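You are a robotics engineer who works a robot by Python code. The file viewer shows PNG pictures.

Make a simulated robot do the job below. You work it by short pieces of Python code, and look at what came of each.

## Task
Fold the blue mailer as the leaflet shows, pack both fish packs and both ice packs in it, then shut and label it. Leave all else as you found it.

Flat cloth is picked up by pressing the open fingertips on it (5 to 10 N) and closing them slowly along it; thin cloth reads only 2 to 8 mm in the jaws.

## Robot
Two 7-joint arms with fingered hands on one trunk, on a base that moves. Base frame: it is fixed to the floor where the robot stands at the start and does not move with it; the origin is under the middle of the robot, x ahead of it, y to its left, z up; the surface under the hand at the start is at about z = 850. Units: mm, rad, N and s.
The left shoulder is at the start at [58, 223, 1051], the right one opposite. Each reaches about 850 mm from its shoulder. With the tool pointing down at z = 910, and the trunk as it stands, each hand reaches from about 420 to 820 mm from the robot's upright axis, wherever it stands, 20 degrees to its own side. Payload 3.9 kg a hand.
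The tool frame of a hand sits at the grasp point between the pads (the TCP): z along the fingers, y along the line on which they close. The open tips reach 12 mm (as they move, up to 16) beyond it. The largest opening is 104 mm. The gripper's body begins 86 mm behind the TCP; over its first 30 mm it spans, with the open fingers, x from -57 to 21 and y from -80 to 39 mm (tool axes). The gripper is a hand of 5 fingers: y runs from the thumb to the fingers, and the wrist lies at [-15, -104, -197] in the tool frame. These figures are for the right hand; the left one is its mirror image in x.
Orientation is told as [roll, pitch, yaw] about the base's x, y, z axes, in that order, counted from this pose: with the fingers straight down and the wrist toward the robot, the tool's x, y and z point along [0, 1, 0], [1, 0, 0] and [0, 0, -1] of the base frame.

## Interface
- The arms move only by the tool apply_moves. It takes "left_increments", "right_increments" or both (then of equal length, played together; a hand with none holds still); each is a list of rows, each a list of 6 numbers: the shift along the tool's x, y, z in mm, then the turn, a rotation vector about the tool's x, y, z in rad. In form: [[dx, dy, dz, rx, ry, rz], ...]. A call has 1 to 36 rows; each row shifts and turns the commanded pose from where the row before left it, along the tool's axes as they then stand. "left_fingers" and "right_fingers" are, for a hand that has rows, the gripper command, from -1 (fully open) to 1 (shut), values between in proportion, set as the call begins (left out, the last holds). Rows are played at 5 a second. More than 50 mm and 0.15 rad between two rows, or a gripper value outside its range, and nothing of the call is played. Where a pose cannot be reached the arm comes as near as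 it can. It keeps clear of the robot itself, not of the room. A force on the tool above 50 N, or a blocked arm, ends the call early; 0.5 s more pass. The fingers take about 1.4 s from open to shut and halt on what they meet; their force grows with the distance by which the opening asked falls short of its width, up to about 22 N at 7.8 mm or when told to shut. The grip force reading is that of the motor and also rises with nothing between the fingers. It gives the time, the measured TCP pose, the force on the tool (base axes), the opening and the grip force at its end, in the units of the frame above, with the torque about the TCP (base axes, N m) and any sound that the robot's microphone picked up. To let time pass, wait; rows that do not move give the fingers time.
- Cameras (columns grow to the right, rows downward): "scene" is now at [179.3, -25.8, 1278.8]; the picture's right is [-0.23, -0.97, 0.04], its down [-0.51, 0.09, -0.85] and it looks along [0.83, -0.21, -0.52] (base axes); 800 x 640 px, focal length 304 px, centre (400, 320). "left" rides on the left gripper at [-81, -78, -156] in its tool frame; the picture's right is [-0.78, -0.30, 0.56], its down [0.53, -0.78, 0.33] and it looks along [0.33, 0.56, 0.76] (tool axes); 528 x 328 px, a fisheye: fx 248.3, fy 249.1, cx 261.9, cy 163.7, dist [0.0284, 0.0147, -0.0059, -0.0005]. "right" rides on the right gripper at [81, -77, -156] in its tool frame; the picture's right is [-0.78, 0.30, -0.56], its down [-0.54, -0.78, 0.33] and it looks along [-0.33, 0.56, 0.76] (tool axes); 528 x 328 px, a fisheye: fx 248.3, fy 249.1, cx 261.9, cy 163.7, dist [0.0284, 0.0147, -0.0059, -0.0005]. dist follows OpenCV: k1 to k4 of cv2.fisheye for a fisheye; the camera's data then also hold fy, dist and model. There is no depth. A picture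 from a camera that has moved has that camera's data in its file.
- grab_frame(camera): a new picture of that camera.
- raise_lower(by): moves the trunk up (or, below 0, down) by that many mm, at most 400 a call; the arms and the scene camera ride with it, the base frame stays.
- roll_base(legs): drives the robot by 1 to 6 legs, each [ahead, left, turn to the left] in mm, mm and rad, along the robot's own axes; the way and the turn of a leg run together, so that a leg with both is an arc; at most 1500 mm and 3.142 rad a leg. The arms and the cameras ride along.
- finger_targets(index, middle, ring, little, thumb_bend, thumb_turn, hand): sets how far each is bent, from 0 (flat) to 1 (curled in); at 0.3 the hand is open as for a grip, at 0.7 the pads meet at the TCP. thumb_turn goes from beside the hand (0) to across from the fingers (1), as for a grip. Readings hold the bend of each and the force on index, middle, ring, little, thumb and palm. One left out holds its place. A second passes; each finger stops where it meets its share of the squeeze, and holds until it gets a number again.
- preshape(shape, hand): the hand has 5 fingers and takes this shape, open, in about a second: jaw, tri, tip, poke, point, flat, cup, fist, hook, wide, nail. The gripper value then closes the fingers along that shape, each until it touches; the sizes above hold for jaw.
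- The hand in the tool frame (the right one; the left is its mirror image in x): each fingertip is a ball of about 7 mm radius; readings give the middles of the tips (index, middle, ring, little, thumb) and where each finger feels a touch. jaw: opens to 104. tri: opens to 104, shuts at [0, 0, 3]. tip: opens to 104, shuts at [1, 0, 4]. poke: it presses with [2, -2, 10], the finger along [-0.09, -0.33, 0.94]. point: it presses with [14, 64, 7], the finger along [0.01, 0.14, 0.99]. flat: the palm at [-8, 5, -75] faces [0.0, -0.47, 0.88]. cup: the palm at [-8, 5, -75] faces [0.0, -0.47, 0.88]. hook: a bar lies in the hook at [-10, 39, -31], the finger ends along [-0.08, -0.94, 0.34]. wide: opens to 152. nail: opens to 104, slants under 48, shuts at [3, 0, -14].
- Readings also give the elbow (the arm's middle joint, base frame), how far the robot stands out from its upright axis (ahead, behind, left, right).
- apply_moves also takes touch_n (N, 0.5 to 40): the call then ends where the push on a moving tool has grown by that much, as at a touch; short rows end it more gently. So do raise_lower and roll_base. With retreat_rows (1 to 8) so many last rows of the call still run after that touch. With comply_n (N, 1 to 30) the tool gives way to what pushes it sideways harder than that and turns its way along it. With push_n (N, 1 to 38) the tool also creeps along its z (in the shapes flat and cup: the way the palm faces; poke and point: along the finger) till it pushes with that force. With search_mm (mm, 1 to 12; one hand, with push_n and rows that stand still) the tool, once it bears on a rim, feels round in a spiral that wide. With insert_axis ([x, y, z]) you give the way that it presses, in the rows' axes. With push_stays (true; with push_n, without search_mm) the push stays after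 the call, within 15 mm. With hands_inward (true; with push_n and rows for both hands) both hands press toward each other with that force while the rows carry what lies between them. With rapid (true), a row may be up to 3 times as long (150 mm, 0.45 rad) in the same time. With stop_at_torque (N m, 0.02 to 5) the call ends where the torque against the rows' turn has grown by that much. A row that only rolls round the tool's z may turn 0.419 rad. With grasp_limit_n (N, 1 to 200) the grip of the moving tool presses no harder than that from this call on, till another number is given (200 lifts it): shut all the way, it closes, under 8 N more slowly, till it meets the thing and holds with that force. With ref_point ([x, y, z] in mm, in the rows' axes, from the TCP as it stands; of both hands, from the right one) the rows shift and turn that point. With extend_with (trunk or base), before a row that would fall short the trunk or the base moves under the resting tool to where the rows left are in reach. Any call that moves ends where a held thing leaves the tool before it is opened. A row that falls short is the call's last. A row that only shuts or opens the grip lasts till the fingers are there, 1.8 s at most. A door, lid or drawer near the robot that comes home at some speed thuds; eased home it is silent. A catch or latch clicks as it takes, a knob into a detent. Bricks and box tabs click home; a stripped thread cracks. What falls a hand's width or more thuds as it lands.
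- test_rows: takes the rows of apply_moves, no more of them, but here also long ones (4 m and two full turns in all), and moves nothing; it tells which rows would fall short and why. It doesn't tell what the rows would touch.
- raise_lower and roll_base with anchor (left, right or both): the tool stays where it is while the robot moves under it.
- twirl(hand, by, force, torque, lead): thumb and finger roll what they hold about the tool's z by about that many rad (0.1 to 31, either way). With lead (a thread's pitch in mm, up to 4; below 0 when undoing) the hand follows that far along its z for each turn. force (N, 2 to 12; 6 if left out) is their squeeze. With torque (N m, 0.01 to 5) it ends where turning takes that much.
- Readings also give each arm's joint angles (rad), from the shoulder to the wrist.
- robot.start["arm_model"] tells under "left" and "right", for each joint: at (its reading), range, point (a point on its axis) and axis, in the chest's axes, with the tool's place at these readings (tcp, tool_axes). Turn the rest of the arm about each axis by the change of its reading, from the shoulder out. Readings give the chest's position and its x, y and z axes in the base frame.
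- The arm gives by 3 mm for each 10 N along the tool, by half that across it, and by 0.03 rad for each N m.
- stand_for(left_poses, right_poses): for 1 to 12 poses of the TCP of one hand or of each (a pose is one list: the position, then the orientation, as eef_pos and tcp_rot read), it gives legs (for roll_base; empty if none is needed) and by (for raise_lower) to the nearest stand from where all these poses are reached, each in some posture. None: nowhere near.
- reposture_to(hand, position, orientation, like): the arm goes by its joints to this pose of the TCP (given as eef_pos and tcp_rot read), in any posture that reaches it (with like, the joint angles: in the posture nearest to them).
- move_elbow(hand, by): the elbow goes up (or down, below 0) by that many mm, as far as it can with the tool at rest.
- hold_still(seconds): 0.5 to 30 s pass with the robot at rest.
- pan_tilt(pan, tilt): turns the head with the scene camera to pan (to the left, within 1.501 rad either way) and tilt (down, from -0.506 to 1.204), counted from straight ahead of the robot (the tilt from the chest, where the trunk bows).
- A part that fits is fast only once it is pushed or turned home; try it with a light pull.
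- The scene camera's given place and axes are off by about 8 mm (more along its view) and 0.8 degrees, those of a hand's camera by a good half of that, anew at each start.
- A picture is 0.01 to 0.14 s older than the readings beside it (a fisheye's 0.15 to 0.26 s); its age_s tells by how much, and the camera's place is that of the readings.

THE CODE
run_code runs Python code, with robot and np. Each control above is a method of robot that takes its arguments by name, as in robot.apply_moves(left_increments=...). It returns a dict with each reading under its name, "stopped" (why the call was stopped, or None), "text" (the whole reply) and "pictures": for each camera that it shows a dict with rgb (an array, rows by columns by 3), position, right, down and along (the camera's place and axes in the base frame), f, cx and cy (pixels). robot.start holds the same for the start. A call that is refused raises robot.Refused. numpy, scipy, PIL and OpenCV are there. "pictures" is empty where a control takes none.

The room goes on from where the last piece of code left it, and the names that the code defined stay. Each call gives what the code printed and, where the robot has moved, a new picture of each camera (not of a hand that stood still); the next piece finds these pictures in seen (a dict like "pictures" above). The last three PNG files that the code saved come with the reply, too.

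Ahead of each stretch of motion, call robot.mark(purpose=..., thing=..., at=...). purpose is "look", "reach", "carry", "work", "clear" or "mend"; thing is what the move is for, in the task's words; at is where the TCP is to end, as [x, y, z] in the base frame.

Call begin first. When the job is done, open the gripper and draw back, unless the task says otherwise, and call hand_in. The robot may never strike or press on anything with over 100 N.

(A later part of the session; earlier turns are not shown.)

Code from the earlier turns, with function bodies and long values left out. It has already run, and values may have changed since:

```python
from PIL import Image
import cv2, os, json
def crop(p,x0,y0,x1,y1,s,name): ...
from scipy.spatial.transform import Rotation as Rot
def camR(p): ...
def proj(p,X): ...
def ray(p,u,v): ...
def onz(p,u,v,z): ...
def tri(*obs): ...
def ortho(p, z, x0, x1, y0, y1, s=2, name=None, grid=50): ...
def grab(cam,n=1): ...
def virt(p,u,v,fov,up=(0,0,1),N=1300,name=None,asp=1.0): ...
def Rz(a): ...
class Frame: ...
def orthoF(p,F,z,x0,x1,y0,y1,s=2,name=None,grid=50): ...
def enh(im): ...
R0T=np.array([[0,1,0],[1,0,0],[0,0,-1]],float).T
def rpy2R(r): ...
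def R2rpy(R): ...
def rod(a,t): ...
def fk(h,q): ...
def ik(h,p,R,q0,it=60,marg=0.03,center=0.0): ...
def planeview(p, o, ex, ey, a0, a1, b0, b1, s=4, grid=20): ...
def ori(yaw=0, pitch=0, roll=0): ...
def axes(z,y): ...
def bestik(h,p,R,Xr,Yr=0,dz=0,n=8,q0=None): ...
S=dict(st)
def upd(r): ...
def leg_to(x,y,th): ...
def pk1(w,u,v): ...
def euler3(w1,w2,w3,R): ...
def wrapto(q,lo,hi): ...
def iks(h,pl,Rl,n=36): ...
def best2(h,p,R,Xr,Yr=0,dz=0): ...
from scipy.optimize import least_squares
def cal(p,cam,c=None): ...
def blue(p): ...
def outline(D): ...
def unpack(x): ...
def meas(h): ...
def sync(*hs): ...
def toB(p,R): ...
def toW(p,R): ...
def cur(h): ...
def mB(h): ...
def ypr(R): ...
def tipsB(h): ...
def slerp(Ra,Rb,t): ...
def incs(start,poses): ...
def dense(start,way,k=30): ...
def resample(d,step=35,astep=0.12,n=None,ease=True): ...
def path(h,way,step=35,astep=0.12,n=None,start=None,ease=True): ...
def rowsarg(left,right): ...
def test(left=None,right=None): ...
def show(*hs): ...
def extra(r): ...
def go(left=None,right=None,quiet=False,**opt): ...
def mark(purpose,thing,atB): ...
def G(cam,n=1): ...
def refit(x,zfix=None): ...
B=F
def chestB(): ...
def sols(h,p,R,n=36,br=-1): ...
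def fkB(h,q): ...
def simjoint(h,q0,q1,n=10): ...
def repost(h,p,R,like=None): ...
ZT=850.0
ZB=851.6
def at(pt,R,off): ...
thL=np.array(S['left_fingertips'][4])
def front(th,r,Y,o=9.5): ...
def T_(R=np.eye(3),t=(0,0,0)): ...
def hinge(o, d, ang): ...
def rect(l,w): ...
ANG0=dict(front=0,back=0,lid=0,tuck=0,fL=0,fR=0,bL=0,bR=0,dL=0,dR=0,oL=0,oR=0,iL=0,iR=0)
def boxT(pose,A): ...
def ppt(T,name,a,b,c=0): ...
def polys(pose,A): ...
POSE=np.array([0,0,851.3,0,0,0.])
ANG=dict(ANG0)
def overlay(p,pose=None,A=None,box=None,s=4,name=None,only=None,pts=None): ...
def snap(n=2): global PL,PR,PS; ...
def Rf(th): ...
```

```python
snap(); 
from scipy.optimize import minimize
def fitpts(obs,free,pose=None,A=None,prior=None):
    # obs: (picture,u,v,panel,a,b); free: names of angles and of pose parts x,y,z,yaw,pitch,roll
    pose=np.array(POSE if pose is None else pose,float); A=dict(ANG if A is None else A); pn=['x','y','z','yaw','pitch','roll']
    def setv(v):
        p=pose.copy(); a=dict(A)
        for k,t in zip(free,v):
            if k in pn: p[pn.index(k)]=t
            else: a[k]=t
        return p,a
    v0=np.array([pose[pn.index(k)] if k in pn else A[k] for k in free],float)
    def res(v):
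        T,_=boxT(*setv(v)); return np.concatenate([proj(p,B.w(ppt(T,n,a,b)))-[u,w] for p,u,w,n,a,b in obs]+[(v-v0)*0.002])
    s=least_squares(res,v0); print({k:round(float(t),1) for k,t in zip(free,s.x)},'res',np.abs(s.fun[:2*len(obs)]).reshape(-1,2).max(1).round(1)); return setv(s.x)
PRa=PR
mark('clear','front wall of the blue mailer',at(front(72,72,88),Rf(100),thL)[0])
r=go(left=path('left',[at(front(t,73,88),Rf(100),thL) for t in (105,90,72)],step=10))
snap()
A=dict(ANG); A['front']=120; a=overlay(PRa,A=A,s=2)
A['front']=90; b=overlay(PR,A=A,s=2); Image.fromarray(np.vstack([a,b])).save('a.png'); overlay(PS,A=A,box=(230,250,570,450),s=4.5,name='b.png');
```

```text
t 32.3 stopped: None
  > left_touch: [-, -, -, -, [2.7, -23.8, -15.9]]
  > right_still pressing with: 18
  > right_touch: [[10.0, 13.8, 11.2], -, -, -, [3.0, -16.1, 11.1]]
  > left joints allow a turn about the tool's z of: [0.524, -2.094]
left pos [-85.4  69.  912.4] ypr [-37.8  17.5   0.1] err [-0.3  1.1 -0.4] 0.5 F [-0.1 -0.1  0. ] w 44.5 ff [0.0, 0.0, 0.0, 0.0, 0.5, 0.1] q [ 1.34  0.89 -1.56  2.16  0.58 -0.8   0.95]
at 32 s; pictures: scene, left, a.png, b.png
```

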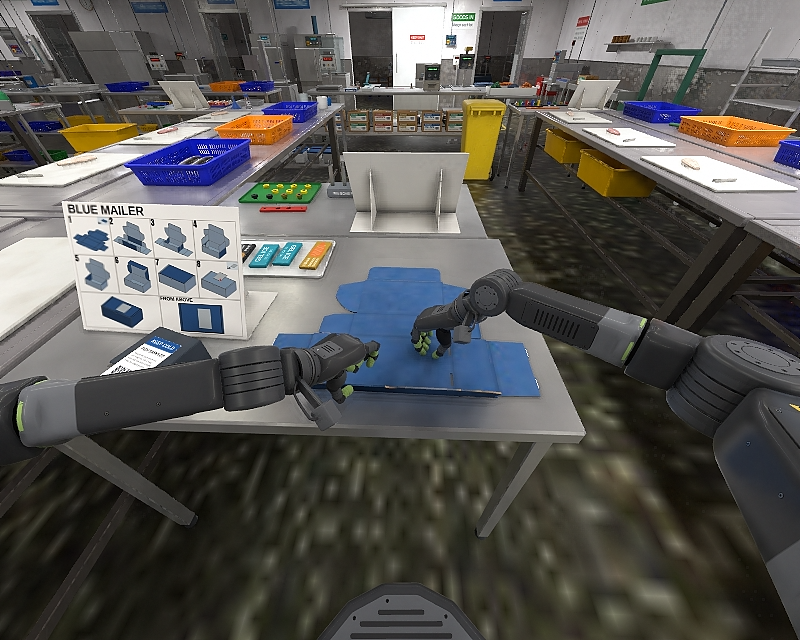

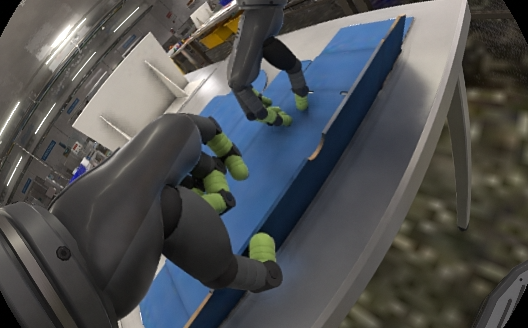

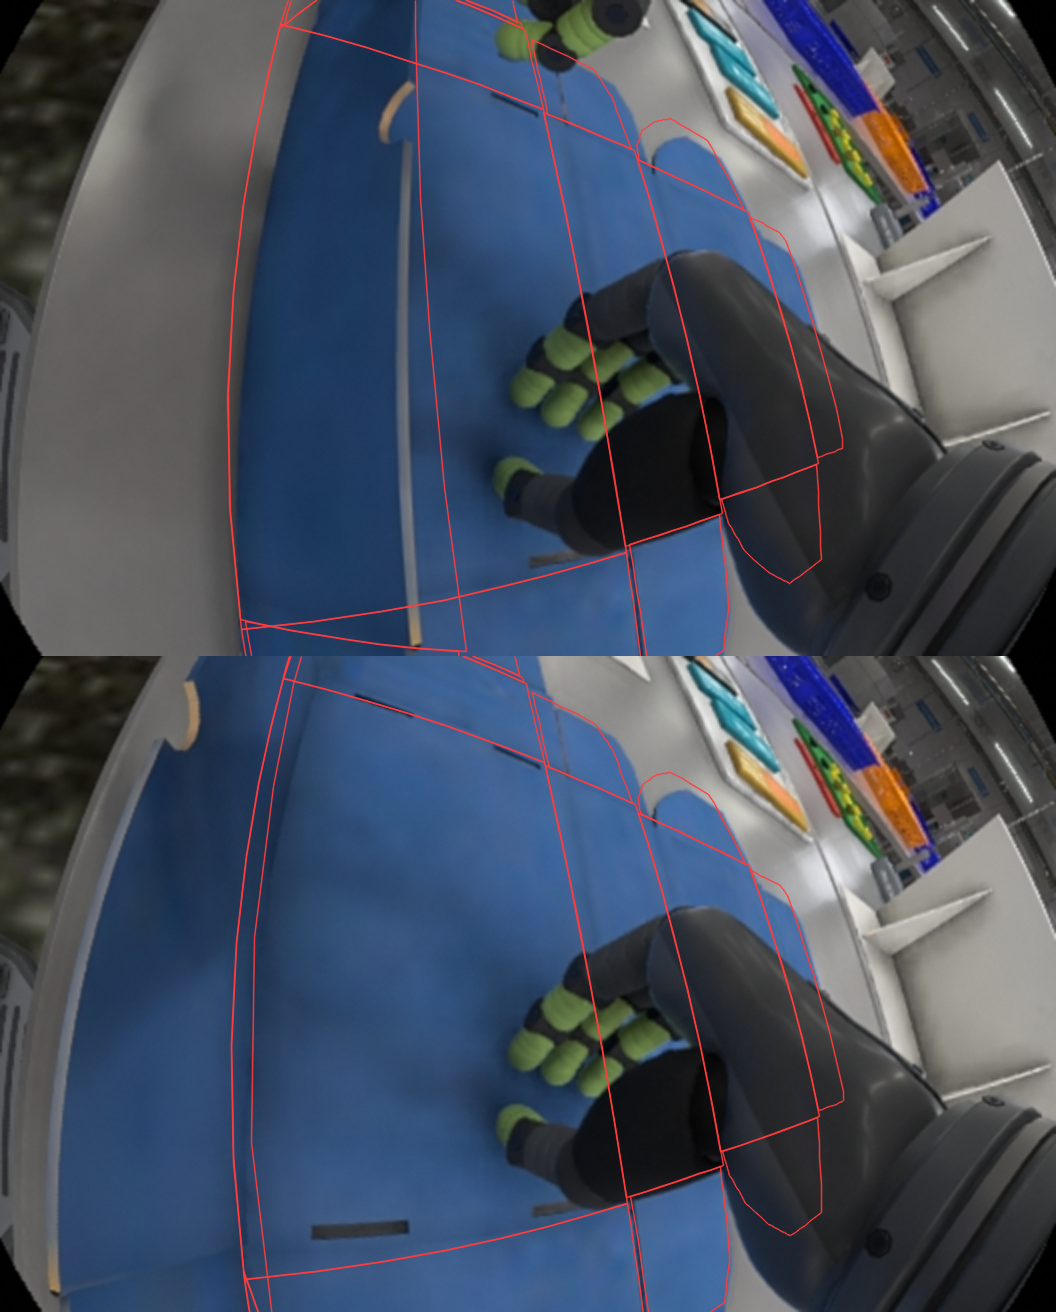

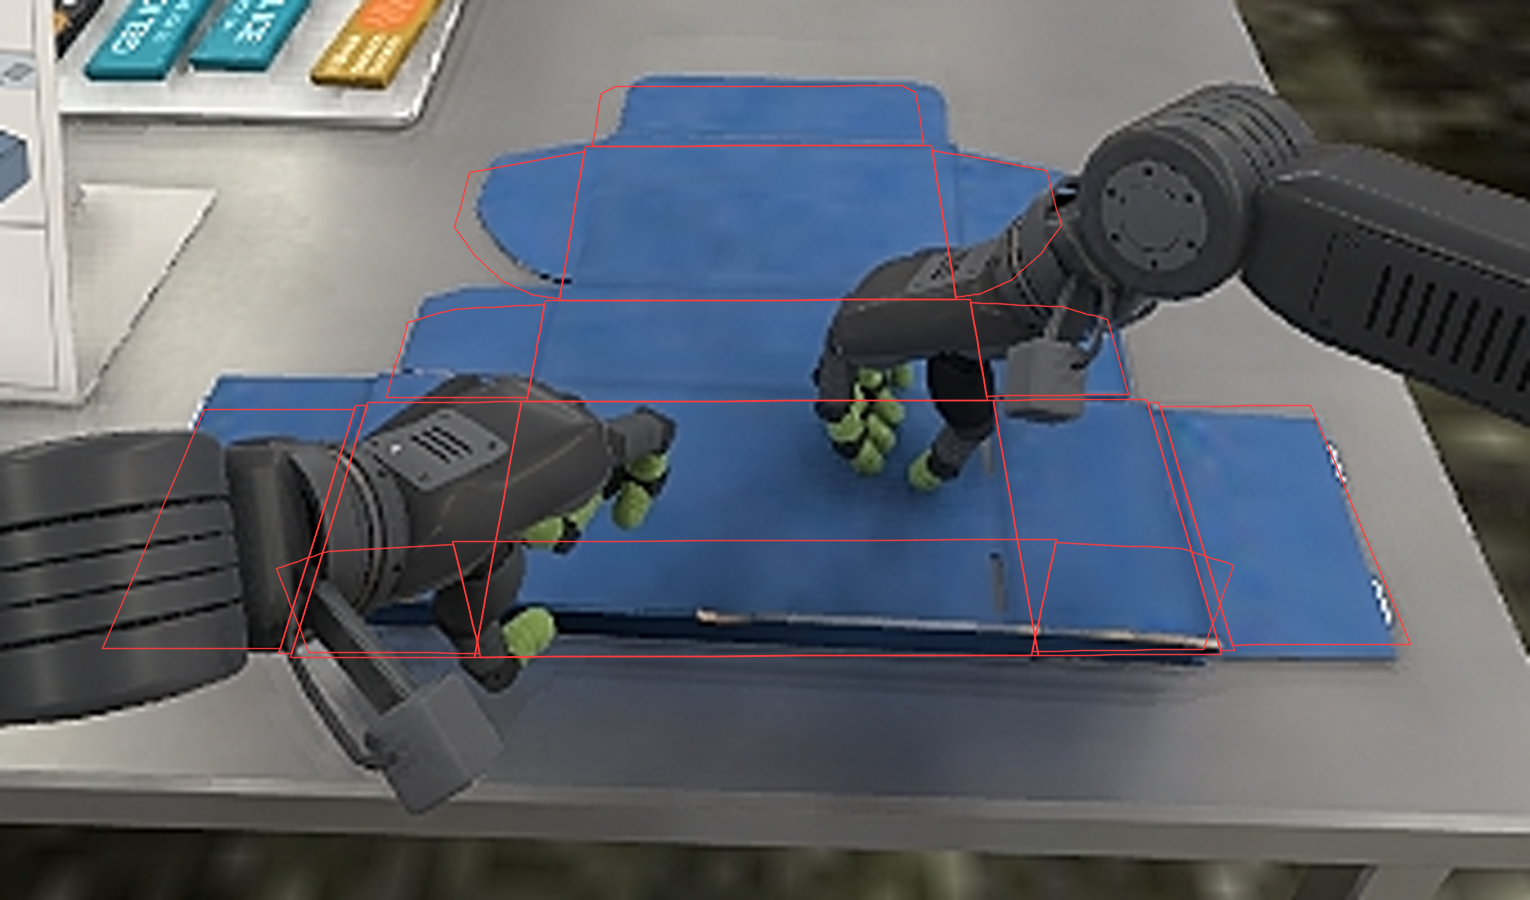

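```python
def Z(p,box,s):
    return lambda u,v,*rest:(p,box[0]+u/s,box[1]+v/s,*rest)
s_=Z(PS,(230,250),4.5); r_=Z(PR,(0,-328),2); ra=Z(PRa,(0,0),2)
ANG['front']=65
POSE,ANG=fitpts([r_(360,1231,'base',-42,-121),r_(55,1290,'front',81,123),r_(384,705,'base',-42,121),r_(517,756,'base',42,121),s_(1033,631,'front',81,123),s_(1395,657,'iR',80,-75),s_(1313,421,'iR',80,75),s_(218,378,'iL',80,-75),s_(997,582,'base',-42,-121)],['x','y','yaw','front'])
fitpts([ra(416,641,'front',81,123),ra(408,142,'front',81,10)],['front']);
print(S['right_fingertips'],S['right_gripper_width'])
```

```text
{'x': 8.6, 'y': 3.7, 'yaw': -3.4, 'front': 62.5} res [1.  0.7 0.6 0.7 1.6 0.9 0.7 0.7 0.9]
{'front': 109.2} res [1.4 4.3]
[[6.7, 13.9, 2.9], [-11.7, 14.4, 2.3], [-26.9, 19.0, 0.3], [-43.0, 20.3, -11.2], [1.1, -14.1, 1.8]] 20.3
at 32 s; pictures: none, as the robot has not moved
```

```python
def rebase():
    global B,POSE
    o=B.w([POSE[0],POSE[1],0]); B=Frame(o[0],o[1],B.yaw+np.radians(POSE[3])); POSE=np.array([0,0,POSE[2],0,POSE[4],POSE[5]]); print('B',B.o,np.degrees(B.yaw))
rebase()
def chain(base,tip,L,sgn,cpl):
    # planar chain in y-z bent so as to end at tip
    base=np.array(base,float); tip=np.array(tip,float); d=tip[1:]-base[1:]; D=np.linalg.norm(d)
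    def pts(b):
        a=np.cumsum([0,cpl[0]*b,cpl[1]*b])*sgn; return np.cumsum(np.c_[np.sin(a),np.cos(a)]*np.array(L)[:,None],0)
    bs=np.linspace(0,2.0,60); b=bs[np.argmin([abs(np.linalg.norm(pts(t)[-1])-D) for t in bs])]; P=pts(b)
    a=np.arctan2(d[0],d[1])-np.arctan2(P[-1,0],P[-1,1]); Rm=np.array([[np.cos(a),np.sin(a)],[-np.sin(a),np.cos(a)]]); P=P@Rm.T*D/np.linalg.norm(P[-1])
    f=np.cumsum(L)/sum(L); return [base]+[np.r_[base[0]+(tip[0]-base[0])*f[i],base[1:]+P[i]] for i in range(3)]
def handsph(h,tips):
    sg=1 if h=='right' else -1; t=np.array(tips,float)*[sg,1,1]; out=[]
    def cap(a,b,r0,r1,nm):
        n=max(2,int(np.linalg.norm(np.array(b)-a)/7)+1)
        for u in np.linspace(0,1,n): out.append((np.array(a)*(1-u)+np.array(b)*u,r0*(1-u)+r1*u,nm))
    for i,(m,L,nm) in enumerate([((10,36,-68),(40,22,18),'index'),((-10,38,-66),(40,22,18),'middle'),((-29,35,-70),(40,22,18),'ring'),((-46,30,-76),(34,18,15),'little')]):
        c=chain(m,t[i],L,-1,(1,.7)); cap(c[0],c[1],11,9,nm+'1'); cap(c[1],c[2],9,8,nm+'2'); cap(c[2],c[3],8,7.5,nm+'3')
    c=chain((0,-24,-88),t[4],(42,35,21),1,(.3,1)); cap(c[0],c[1]*.7+c[0]*.3,21,20,'thenar'); cap(c[1],c[2],12,10,'thumb2'); cap(c[2],c[3],10,9,'thumb3')
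    for xx in (6,-10,-26,-42): cap((xx*.7-5,-50,-118),(xx,30,-76),22,15,'palm')
    cap((-15,-62,-138),(-15,-80,-163),40,40,'flange'); out.append((np.array([-15,-104,-197.]),52,'wrist'))
    cap((20,-80,-165),(75,-85,-168),10,10,'camarm'); out.append((np.array([86,-86,-168.]),32,'camera'))
    return np.array([o[0] for o in out])*[sg,1,1],np.array([o[1] for o in out]),[o[2] for o in out]
def ptpoly(P,poly2):
    # P (n,3) in panel frame; distance to the flat polygon
    V=np.array(poly2,float); E=np.roll(V,-1,0)-V; d=P[:,None,:2]-V[None]
    u=np.clip((d*E).sum(2)/(E*E).sum(1),0,1); de=np.linalg.norm(d-u[...,None]*E,axis=2).min(1)
    cr=E[None,:,0]*d[...,1]-E[None,:,1]*d[...,0]; ins=(cr>=0).all(1)|(cr<=0).all(1)
    return np.hypot(np.where(ins,0,de),P[:,2])
def clear(h,pose,tips=None,A=None,bp=None,lim=12,pr=True):
    C,r,nm=handsph(h,S[h+'_fingertips'] if tips is None else tips); X=C@pose[1].T+pose[0]
    T,poly=boxT(POSE if bp is None else bp,ANG if A is None else A); out={}
    for k in T:
        d=ptpoly((X-T[k][:3,3])@T[k][:3,:3],poly[k])-r-1
        for i in np.where(d<lim)[0]: out[(k,nm[i])]=min(out.get((k,nm[i]),99),d[i])
    d=X[:,2]-ZT-r
    for i in np.where(d<lim)[0]: out[('table',nm[i])]=min(out.get(('table',nm[i]),99),d[i])
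    if pr: print('  ',h,', '.join(f'{a}/{b}:{v:.0f}' for (a,b),v in sorted(out.items(),key=lambda t:t[1])[:9]))
    return out
def hh(pl,pr_,tl=None,tr=None):
    C,r,n=handsph('left',S['left_fingertips'] if tl is None else tl); D_,q,m=handsph('right',S['right_fingertips'] if tr is None else tr)
    d=np.linalg.norm((C@pl[1].T+pl[0])[:,None]-(D_@pr_[1].T+pr_[0])[None],axis=2)-r[:,None]-q[None]; i,j=np.unravel_index(d.argmin(),d.shape); return round(d.min()),n[i],m[j]
def drawhand(im,p,h,box,s):
    C,r,n=handsph(h,S[h+'_fingertips']); x,R=meas(h); X=C@R.T+x
    for c,rr in zip(X,r):
        uv=(proj(p,c)-box[:2])*s; rad=rr/((c-p['position'])@p['along'])*p['f']*s; cv2.circle(im,(int(uv[0]),int(uv[1])),int(abs(rad)),(255,200,0),1)
bx=np.array((200,270,560,450)); im=overlay(PS,box=tuple(bx),s=4.3); drawhand(im,PS,'left',bx,4.3); drawhand(im,PS,'right',bx,4.3); Image.fromarray(im).save('a.png')
for th in (120,130,140,146):
    A=dict(ANG); A['front']=th; pl=at(front(th,68,80),ori(-36,12),thL); print(th,hh(pl,mB('right'))); clear('right',mB('right'),A=A); clear('left',pl,A=A)
```

```text
B [ 625.77 -254.26    0.  ] -18.91663164832805
120 (50, 'index1', 'index1')
   right base/thumb3:2, base/index3:3, base/middle3:3, table/thumb3:4, table/index3:5, base/ring3:5, table/middle3:6, table/ring3:8
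   left front/thumb3:0
130 (47, 'index1', 'index1')
   right base/thumb3:2, base/index3:3, base/middle3:3, table/thumb3:4, table/index3:5, base/ring3:5, table/middle3:6, table/ring3:8
   left front/thumb3:1, front/thumb2:11
140 (45, 'index1', 'index1')
   right base/thumb3:2, base/index3:3, base/middle3:3, table/thumb3:4, table/index3:5, base/ring3:5, table/middle3:6, table/ring3:8, front/thumb2:11
   left front/thumb3:1, front/thumb2:9
146 (45, 'index1', 'index1')
   right base/thumb3:2, base/index3:3, base/middle3:3, table/thumb3:4, table/index3:5, base/ring3:5, table/middle3:6, front/thumb2:6, table/ring3:8
   left front/thumb3:1, front/thumb2:8
at 32 s; pictures: a.png
```

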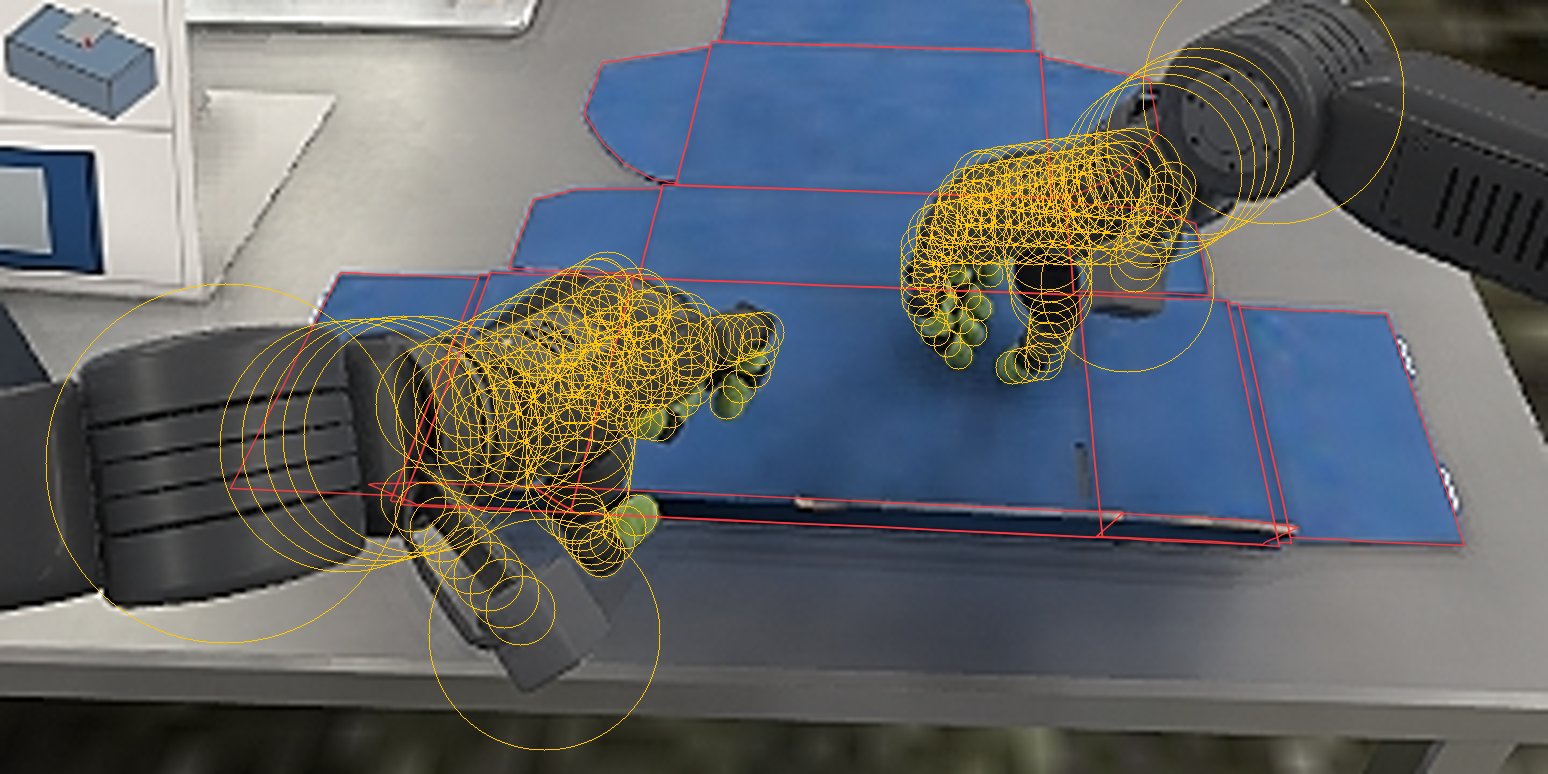

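```python
def Rf(th): return ori(-35,np.interp(th,[70,143],[17,12]))
mark('work','front wall of the blue mailer',at(front(143,68,66),Rf(143),thL)[0])
r=go(left=path('left',[at(front(t,69,np.interp(t,[70,100],[76,66])),Rf(t),thL) for t in (75,90,100,110,120,130,137,143)],step=10)+[at(front(143,69,66),Rf(143),thL)]*2); show('right')
snap(1); PRa=PR; PLa=PL
mark('clear','front wall of the blue mailer',at(front(76,72,66),Rf(80),thL)[0])
r=go(left=path('left',[at(front(t,72,66),Rf(t),thL) for t in (125,110,95,76)],step=14)); show('right')
snap()
A=dict(ANG); A['front']=143; a=overlay(PRa,A=A,s=2)
A['front']=90; b=overlay(PR,A=A,s=2); Image.fromarray(np.vstack([a,b])).save('a.png'); overlay(PS,A=A,box=(230,250,570,450),s=4.5,name='b.png');
```

```text
t 35.3 stopped: None
  > left_mean force: [-5.83, 3.79, 5.54]
  > left_touch: [-, -, -, -, [1.9, -24.6, -6.1]]
  > right_mean force: [2.06, -2.28, 16.72]
  > right_still pressing with: 18
  > right_touch: [[8.9, 15.7, 11.2], [-7.3, 14.5, 11.2], -, -, [3.1, -17.5, 10.9]]
  > left joints allow a turn about the tool's z of: [0.175, -2.793]
left pos [ -6.3  48.3 897.2] ypr [-34.8  12.5   0.1] err [-2.7  0.7  4.7] 0.5 F [-6.1  1.9  5. ] w 43.2 ff [0.1, 0.0, 0.1, 0.0, 10.8, 0.0] q [ 1.45  0.67 -1.63  1.74  0.9  -0.68  0.69]
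right pos [ 20.1 -70.8 864.3] ypr [63.3  0.6 -0.3] err [-2.2  1.4 -5.1] 0.1 F [ 2.1 -1.1 17.6] w 20.4 ff [5.5, 1.3, 0.0, 0.1, 11.5, 0.0] q [ 1.38  0.53 -1.48  1.35  1.55 -0.85 -0.3 ]
t 37.4 stopped: None
  > right_still pressing with: 18
  > right_touch: [[9.3, 15.5, 10.5], [-7.2, 14.7, 11.2], -, -, [2.9, -16.9, 10.7]]
  > left joints allow a turn about the tool's z of: [0.349, -2.269]
left pos [-78.1  48.5 913.4] ypr [-34.8  16.5   0.2] err [ 1.   1.2 -0.2] 0.3 F [-1.  -0.1  0.1] w 44.5 ff [0.0, 0.0, 0.1, 0.0, 0.2, 0.1] q [ 1.38  0.83 -1.58  2.08  0.64 -0.78  0.92]
right pos [ 20.3 -70.8 864.3] ypr [63.3  0.6 -0.2] err [-1.9  1.3 -5.1] 0.1 F [ 1.2 -0.7 17.8] w 20.4 ff [5.0, 1.8, 0.1, 0.1, 11.2, 0.0] q [ 1.37  0.53 -1.48  1.35  1.56 -0.85 -0.3 ]
at 37 s; pictures: scene, left, a.png, b.png
```

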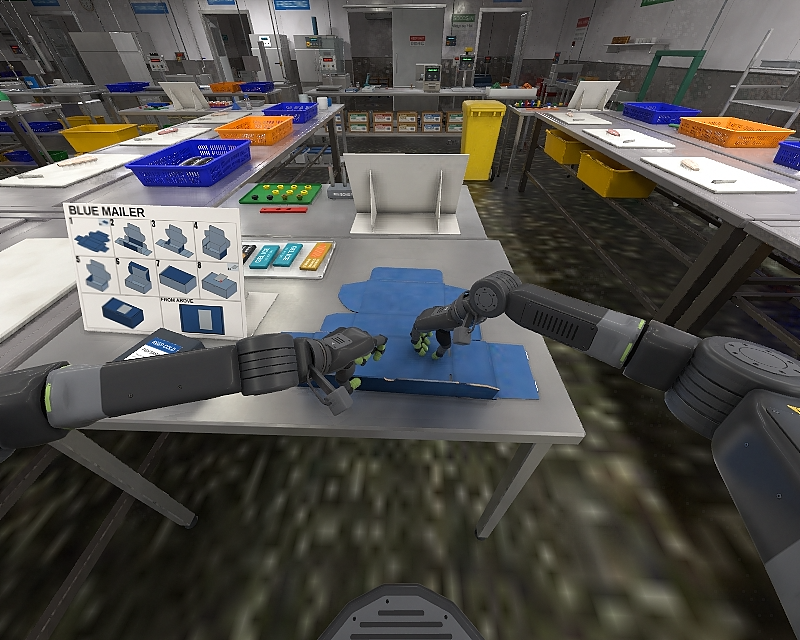

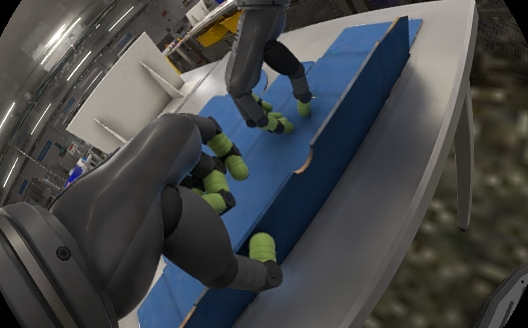

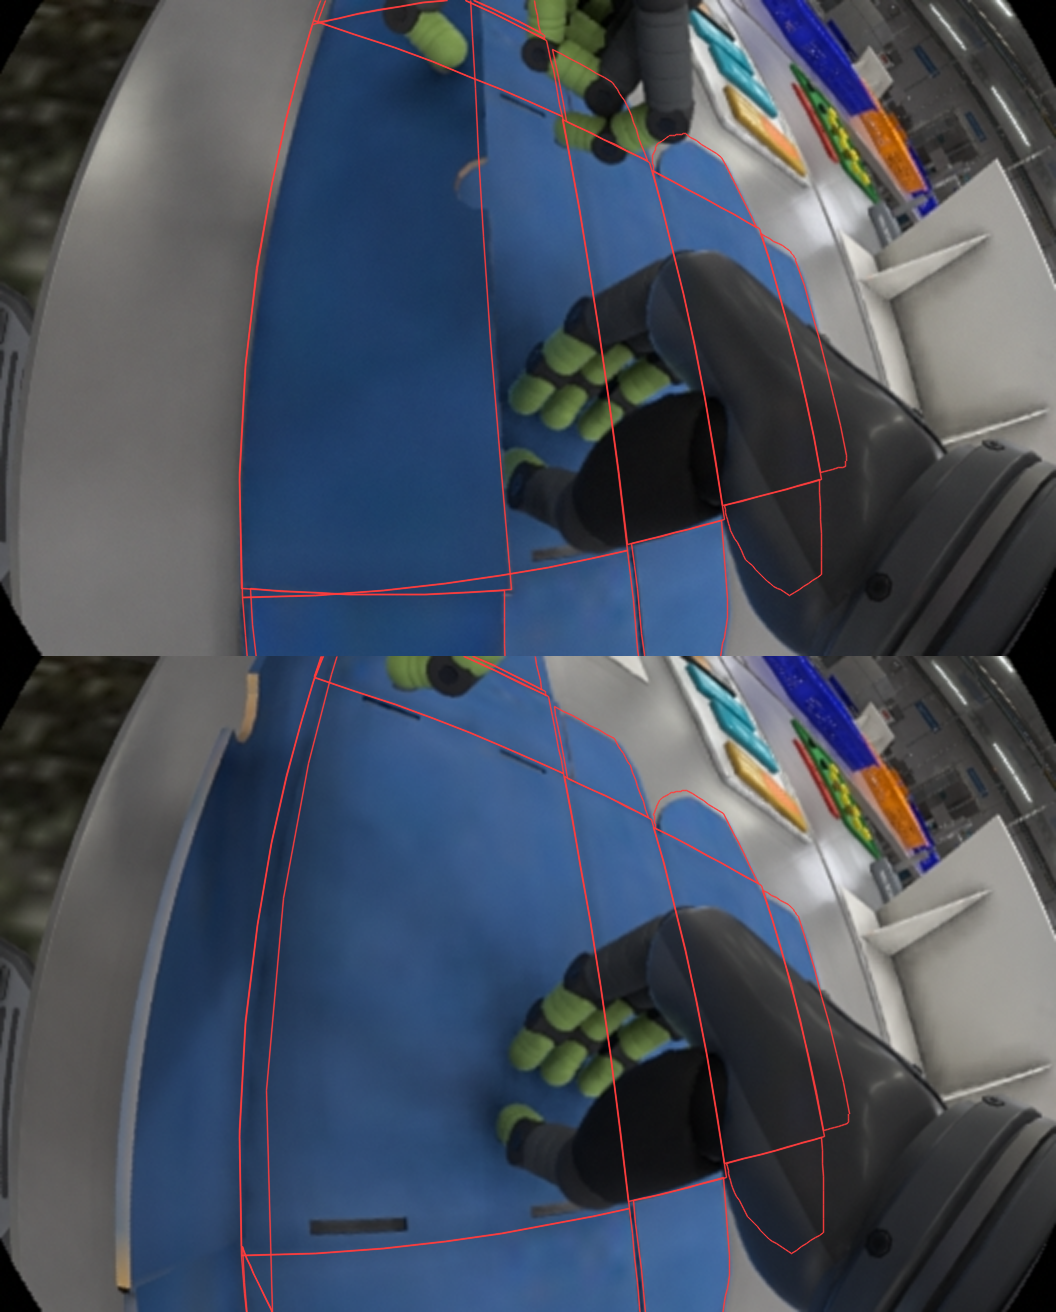

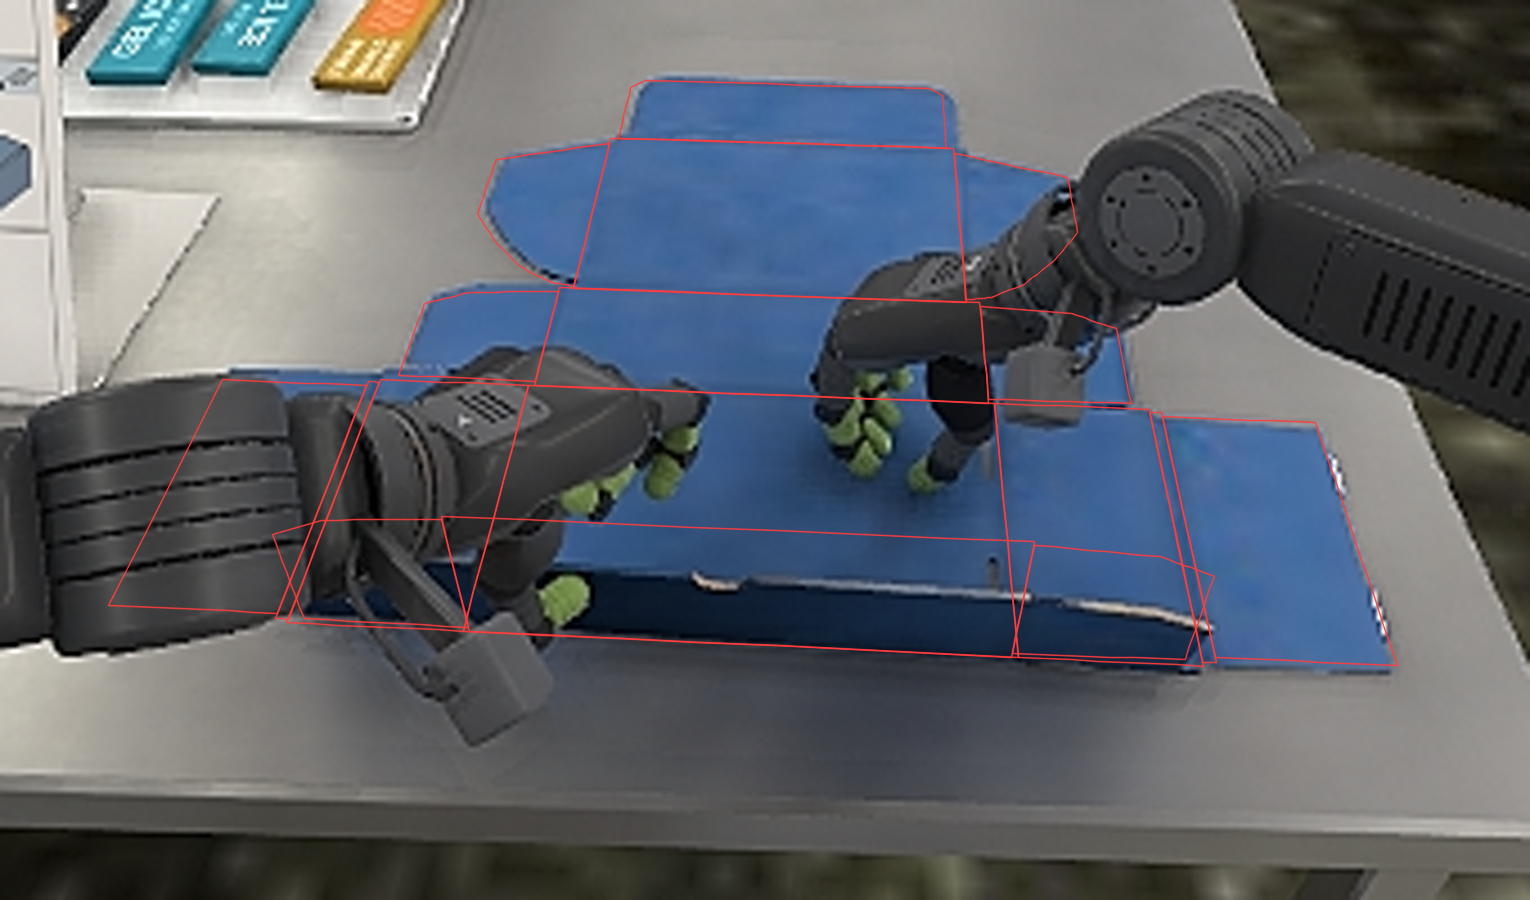

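```python
s_=Z(PS,(230,250),4.5); r_=Z(PR,(0,-328),2); ra=Z(PRa,(0,0),2)
POSE,ANG=fitpts([r_(358,1226,'base',-42,-121),r_(124,1289,'front',81,123),r_(391,708,'base',-42,121),r_(522,761,'base',42,121),s_(1028,598,'front',81,123),s_(1390,672,'iR',80,-75),s_(1313,427,'iR',80,75),s_(230,370,'iL',80,-75),r_(229,733,'front',81,10)],['x','y','yaw','front'])
fitpts([ra(484,208,'front',81,10),ra(487,159,'front',81,-10)],['front'],A=dict(ANG,front=140));
P_a=G('right',4)
r=upd(robot.hold_still(seconds=4)); extra(r); show()
P_b=G('right',4)
for p in (P_a,P_b): print(p['rgb'][250,55:70].mean(1))
```

```text
{'x': 3.2, 'y': 0.6, 'yaw': -1.2, 'front': 72.9} res [2.2 0.8 0.3 0.2 1.1 0.9 1.3 0.4 5.3]
{'front': 138.6} res [1.8 0.7]
  > left_mean force: [-0.02, 0.1, -0.09]
  > right_mean force: [0.0, -1.05, 17.52]
  > right_still pressing with: 18
  > right_touch: [[9.5, 15.4, 11.3], [-6.9, 13.7, 10.8], -, -, [3.3, -17.2, 11.2]]
left pos [-78.2  47.5 913.3] ypr [-34.9  16.5   0.2] err [ 1.   0.1 -0.3] 0.2 F [-0.2  0.5 -0.2] w 44.5 ff [0.0, 0.1, 0.0, 0.1, 0.2, 0.0] q [ 1.38  0.82 -1.58  2.08  0.64 -0.78  0.92]
right pos [ 20.4 -70.8 864.3] ypr [63.3  0.6 -0.2] err [-1.8  1.4 -5.1] 0.1 F [-0.1 -1.1 17.8] w 20.4 ff [4.9, 1.7, 0.0, 0.0, 10.8, 0.1] q [ 1.37  0.53 -1.48  1.35  1.55 -0.85 -0.3 ]
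[ 81.33  80.33  80.33  89.   106.   110.33 112.33 114.67 117.   118.67 117.33  84.33  70.33  71.67  72.33]
[ 82.67  82.67  83.    92.67 110.   113.67 115.   117.   118.67 121.33 119.33  86.    72.67  73.33  74.33]
at 41 s; pictures: scene
```

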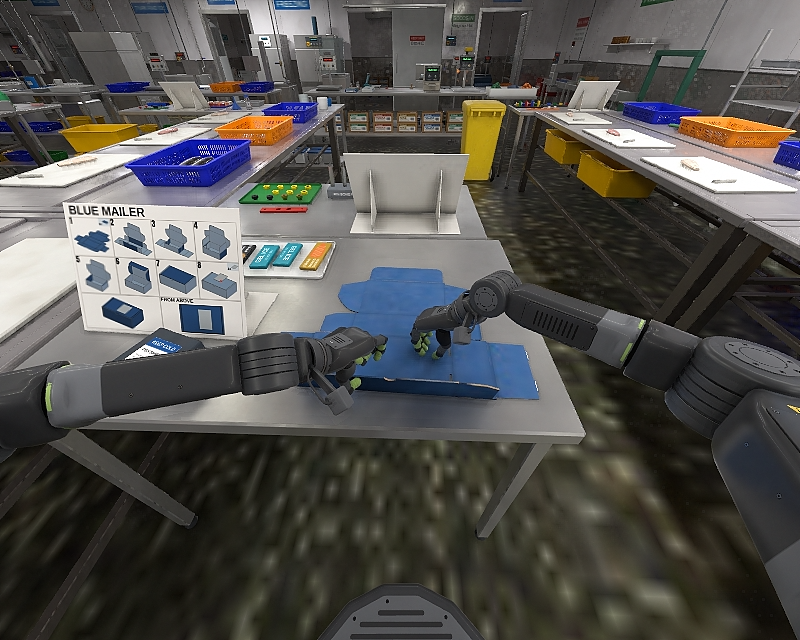

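```python
rebase()
mark('work','front wall of the blue mailer',at(front(138,69,62),Rf(138),thL)[0])
def rd(h='left',i=4):
    t=tipsB(h)[i]; d=t-[-80,0,851]; rr=np.hypot(d[0],d[2]); print('   t',S['clock'],'ang',round(np.degrees(np.arctan2(d[2],-d[0])+np.arcsin(9.5/rr)),1),'r',round(rr),'ff',S[h+'_finger forces'][i],'F',(np.array(S.get(h+'_mean force',[0,0,0]))@B.R).round(1),S.get(h+'_touch'))
r=go(left=path('left',[at(front(t,70,62),Rf(t),thL) for t in (80,90,100,110,120,128)],step=12),quiet=True); rd()
r=go(left=path('left',[at(front(t,70,62),Rf(t),thL) for t in (133,138)],step=5),quiet=True); rd()
for i in range(4):
    r=upd(robot.hold_still(seconds=[.5,1.5,3,5][i])); rd()
```

```text
B [ 629.   -254.73    0.  ] -20.085649088315066
   t 43.2 ang 127.6 r 73 ff 2.5 F [-0.1  0.1 -0.1] [None, None, None, None, [2.8, -24.0, -6.7]]
   t 44.5 ang 134.2 r 72 ff 7.1 F [-0.1  0.1 -0.1] [None, None, None, None, [2.0, -26.1, -5.9]]
   t 45.0 ang 134.8 r 72 ff 8.0 F [-5.8  0.1  3. ] [None, None, None, None, [2.5, -24.0, -8.0]]
   t 46.5 ang 134.9 r 72 ff 7.9 F [-6.2  1.1  2.8] [None, None, None, None, [1.4, -25.7, -6.3]]
   t 49.5 ang 135.1 r 72 ff 7.8 F [-6.1  1.1  3. ] [None, None, None, None, [1.8, -24.7, -7.5]]
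   t 54.5 ang 135.7 r 72 ff 7.6 F [-5.2  1.   3. ] [None, None, None, None, [1.9, -24.8, -7.1]]
at 55 s; pictures: scene, left
```

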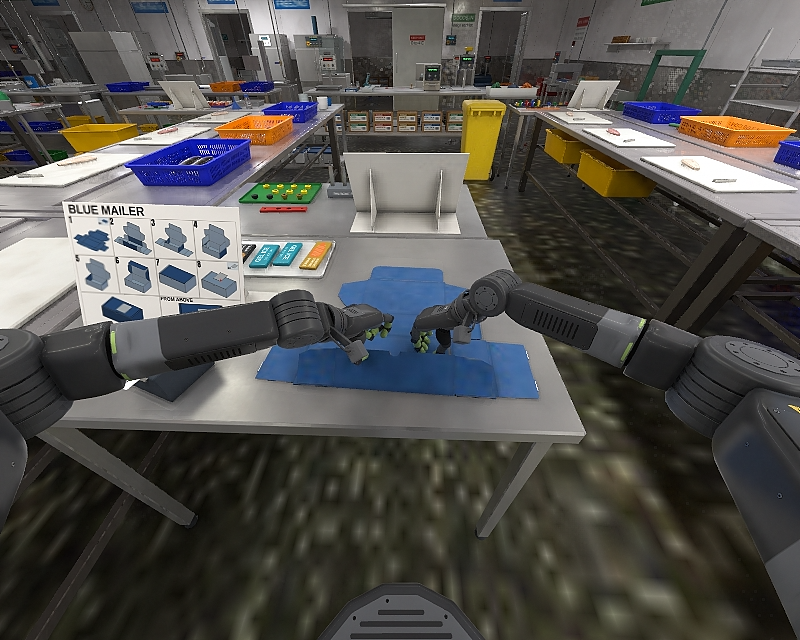

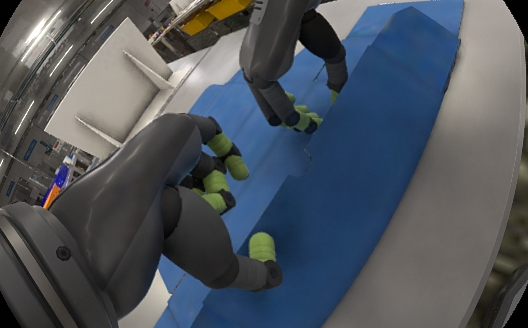

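```python
mark('clear','front wall of the blue mailer',at(front(68,74,62),Rf(80),thL)[0])
r=go(left=path('left',[at(front(t,73,62),Rf(t),thL) for t in (125,110,95,80,68)],step=14))
snap()
A=dict(ANG); b=overlay(PR,A=A,s=3,name='a.png'); overlay(PS,A=A,box=(230,250,570,450),s=4.5,name='b.png');
```

```text
t 56.5 stopped: None
  > right_still pressing with: 18
  > right_touch: [[8.6, 15.2, 10.5], [-7.0, 14.1, 10.9], -, -, [3.2, -16.7, 11.4]]
  > left joints allow a turn about the tool's z of: [0.349, -2.269]
left pos [-88.1  43.7 910.7] ypr [-34.7  17.1   0.1] err [0.6 0.4 0.3] 0.3 F [-0.9 -0.3 -0.5] w 44.0 ff [0.0, 0.1, 0.0, 0.0, 0.0, 0.0] q [ 1.36  0.83 -1.57  2.1   0.62 -0.77  0.92]
at 57 s; pictures: scene, left, a.png, b.png
```

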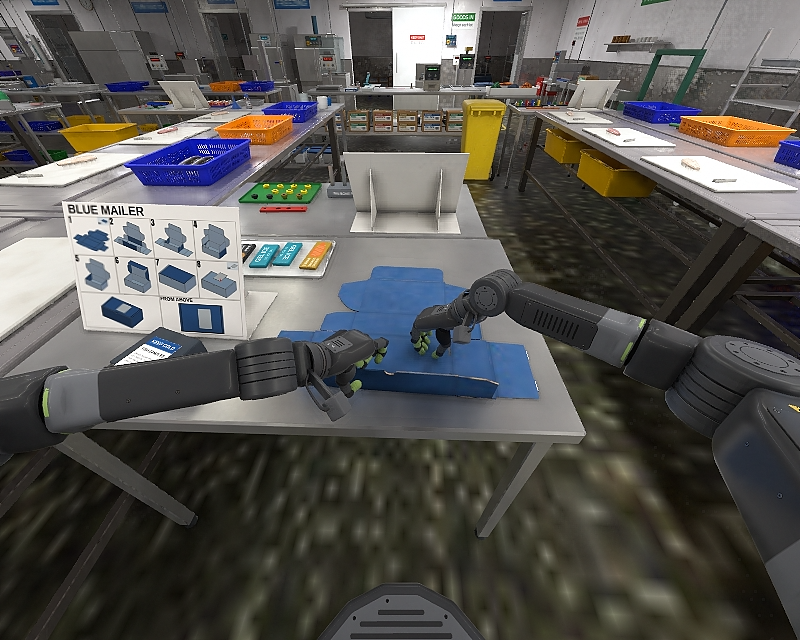

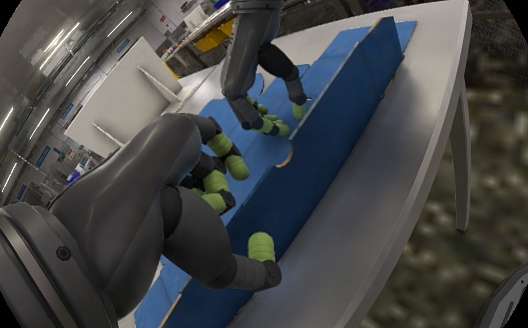

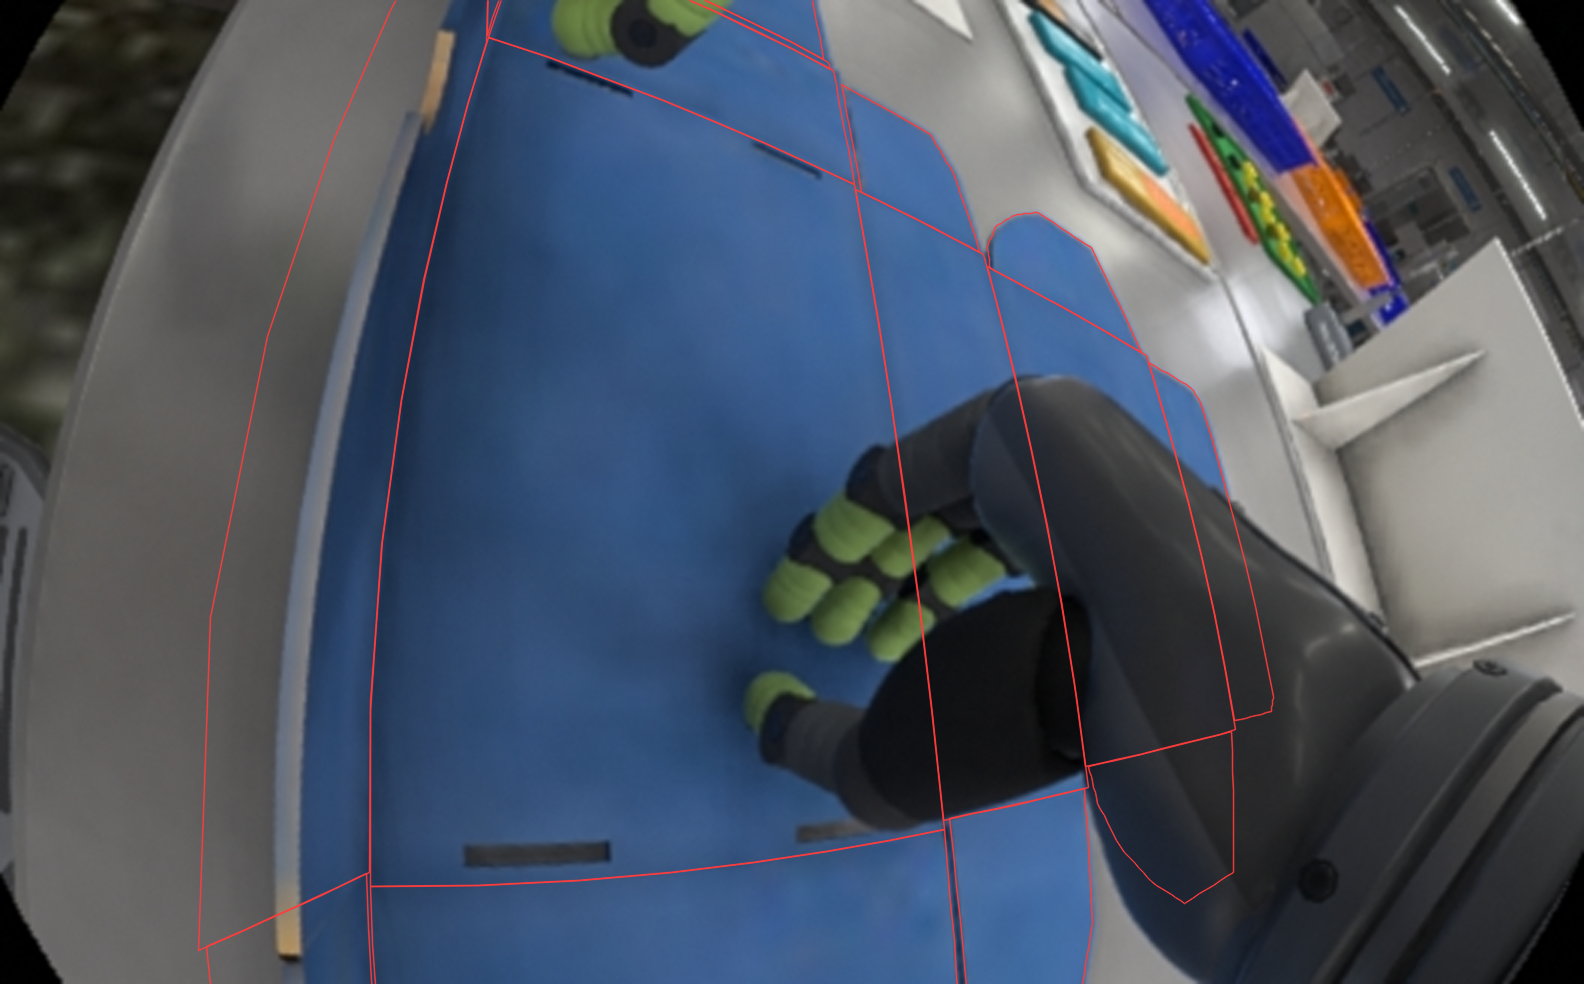

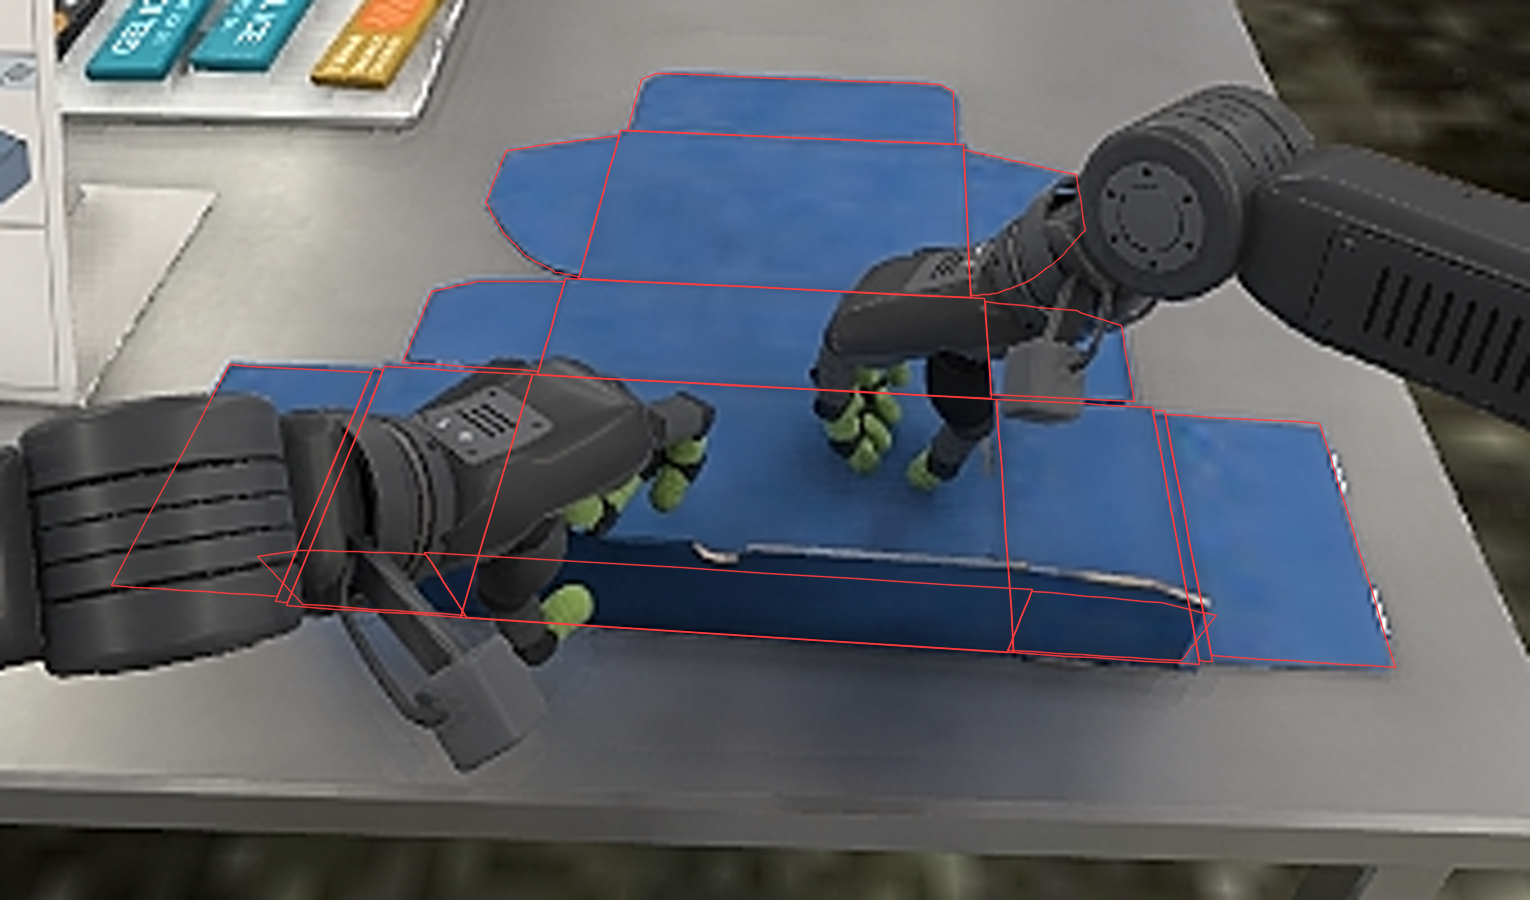

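```python
r_=Z(PR,(0,0),3); s_=Z(PS,(230,250),4.5)
POSE,ANG=fitpts([r_(537,854,'base',-42,-121),r_(289,957,'front',81,123),r_(590,78,'base',-42,121),r_(787,160,'base',42,121),s_(1392,668,'iR',80,-75),s_(1319,424,'iR',80,75),s_(230,364,'iL',80,-75),r_(414,114,'front',81,10)],['x','y','yaw','front'])
rebase(); print(chestB()[0], ypr(chestB()[1]@R0T))
tR=np.array(S['right_fingertips'])
def holdpose(h,X,Y,R,tips):
    W=np.array(tips)@R.T; i=np.argmin(W[:,2]-[8,8,8,8,9.5]); return (np.array([X,Y,ZB+[8,8,8,8,9.5][i]])-W[i],R)
res=[]
for yaw in (0,20,40,60,80):
  for lean in (0,15,25,35):
    for X in (-45,-30,-15,0,15):
        R=Rot.from_euler('y',-np.radians(lean)).as_matrix()@ori(yaw,0); ps=holdpose('right',X,-50,R,tR)
        o=clear('right',ps,A=dict(ANG),pr=False,lim=0); pen=min([v for (a,b),v in o.items() if a[0]=='f' or a=='table']+[0])
        if pen<-3: continue
        for th in range(95,140,3):
            o=clear('right',ps,A=dict(ANG,back=th,lid=10),pr=False,lim=0)
            if any(a in('back','lid','tuck','dR','bR') for a,b in o): break
        res.append((th,yaw,lean,X,round(pen)))
for t in sorted(res,reverse=True)[:14]: print(t)
```

```text
{'x': -0.3, 'y': -0.0, 'yaw': -0.3, 'front': 80.8} res [1.8 0.8 0.8 1.2 0.8 0.6 0.3 1.1]
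B [ 628.74 -254.65    0.  ] -20.42521325474198
[-567.29  -56.48 1159.9 ] [ 4.94 -2.89 -0.02]
(125, 80, 35, -15, 0)
(122, 80, 25, -30, 0)
(122, 60, 25, -30, 0)
(122, 60, 15, -45, 0)
(122, 40, 15, -45, -2)
(122, 0, 25, -15, 0)
(122, 0, 15, -30, 0)
(119, 80, 35, 0, 0)
(119, 80, 25, -15, 0)
(119, 40, 25, -30, -1)
(119, 40, 0, -30, -2)
(119, 20, 15, -30, 0)
(119, 20, 0, -15, 0)
(119, 0, 0, -15, 0)
at 57 s; pictures: none, as the robot has not moved
```

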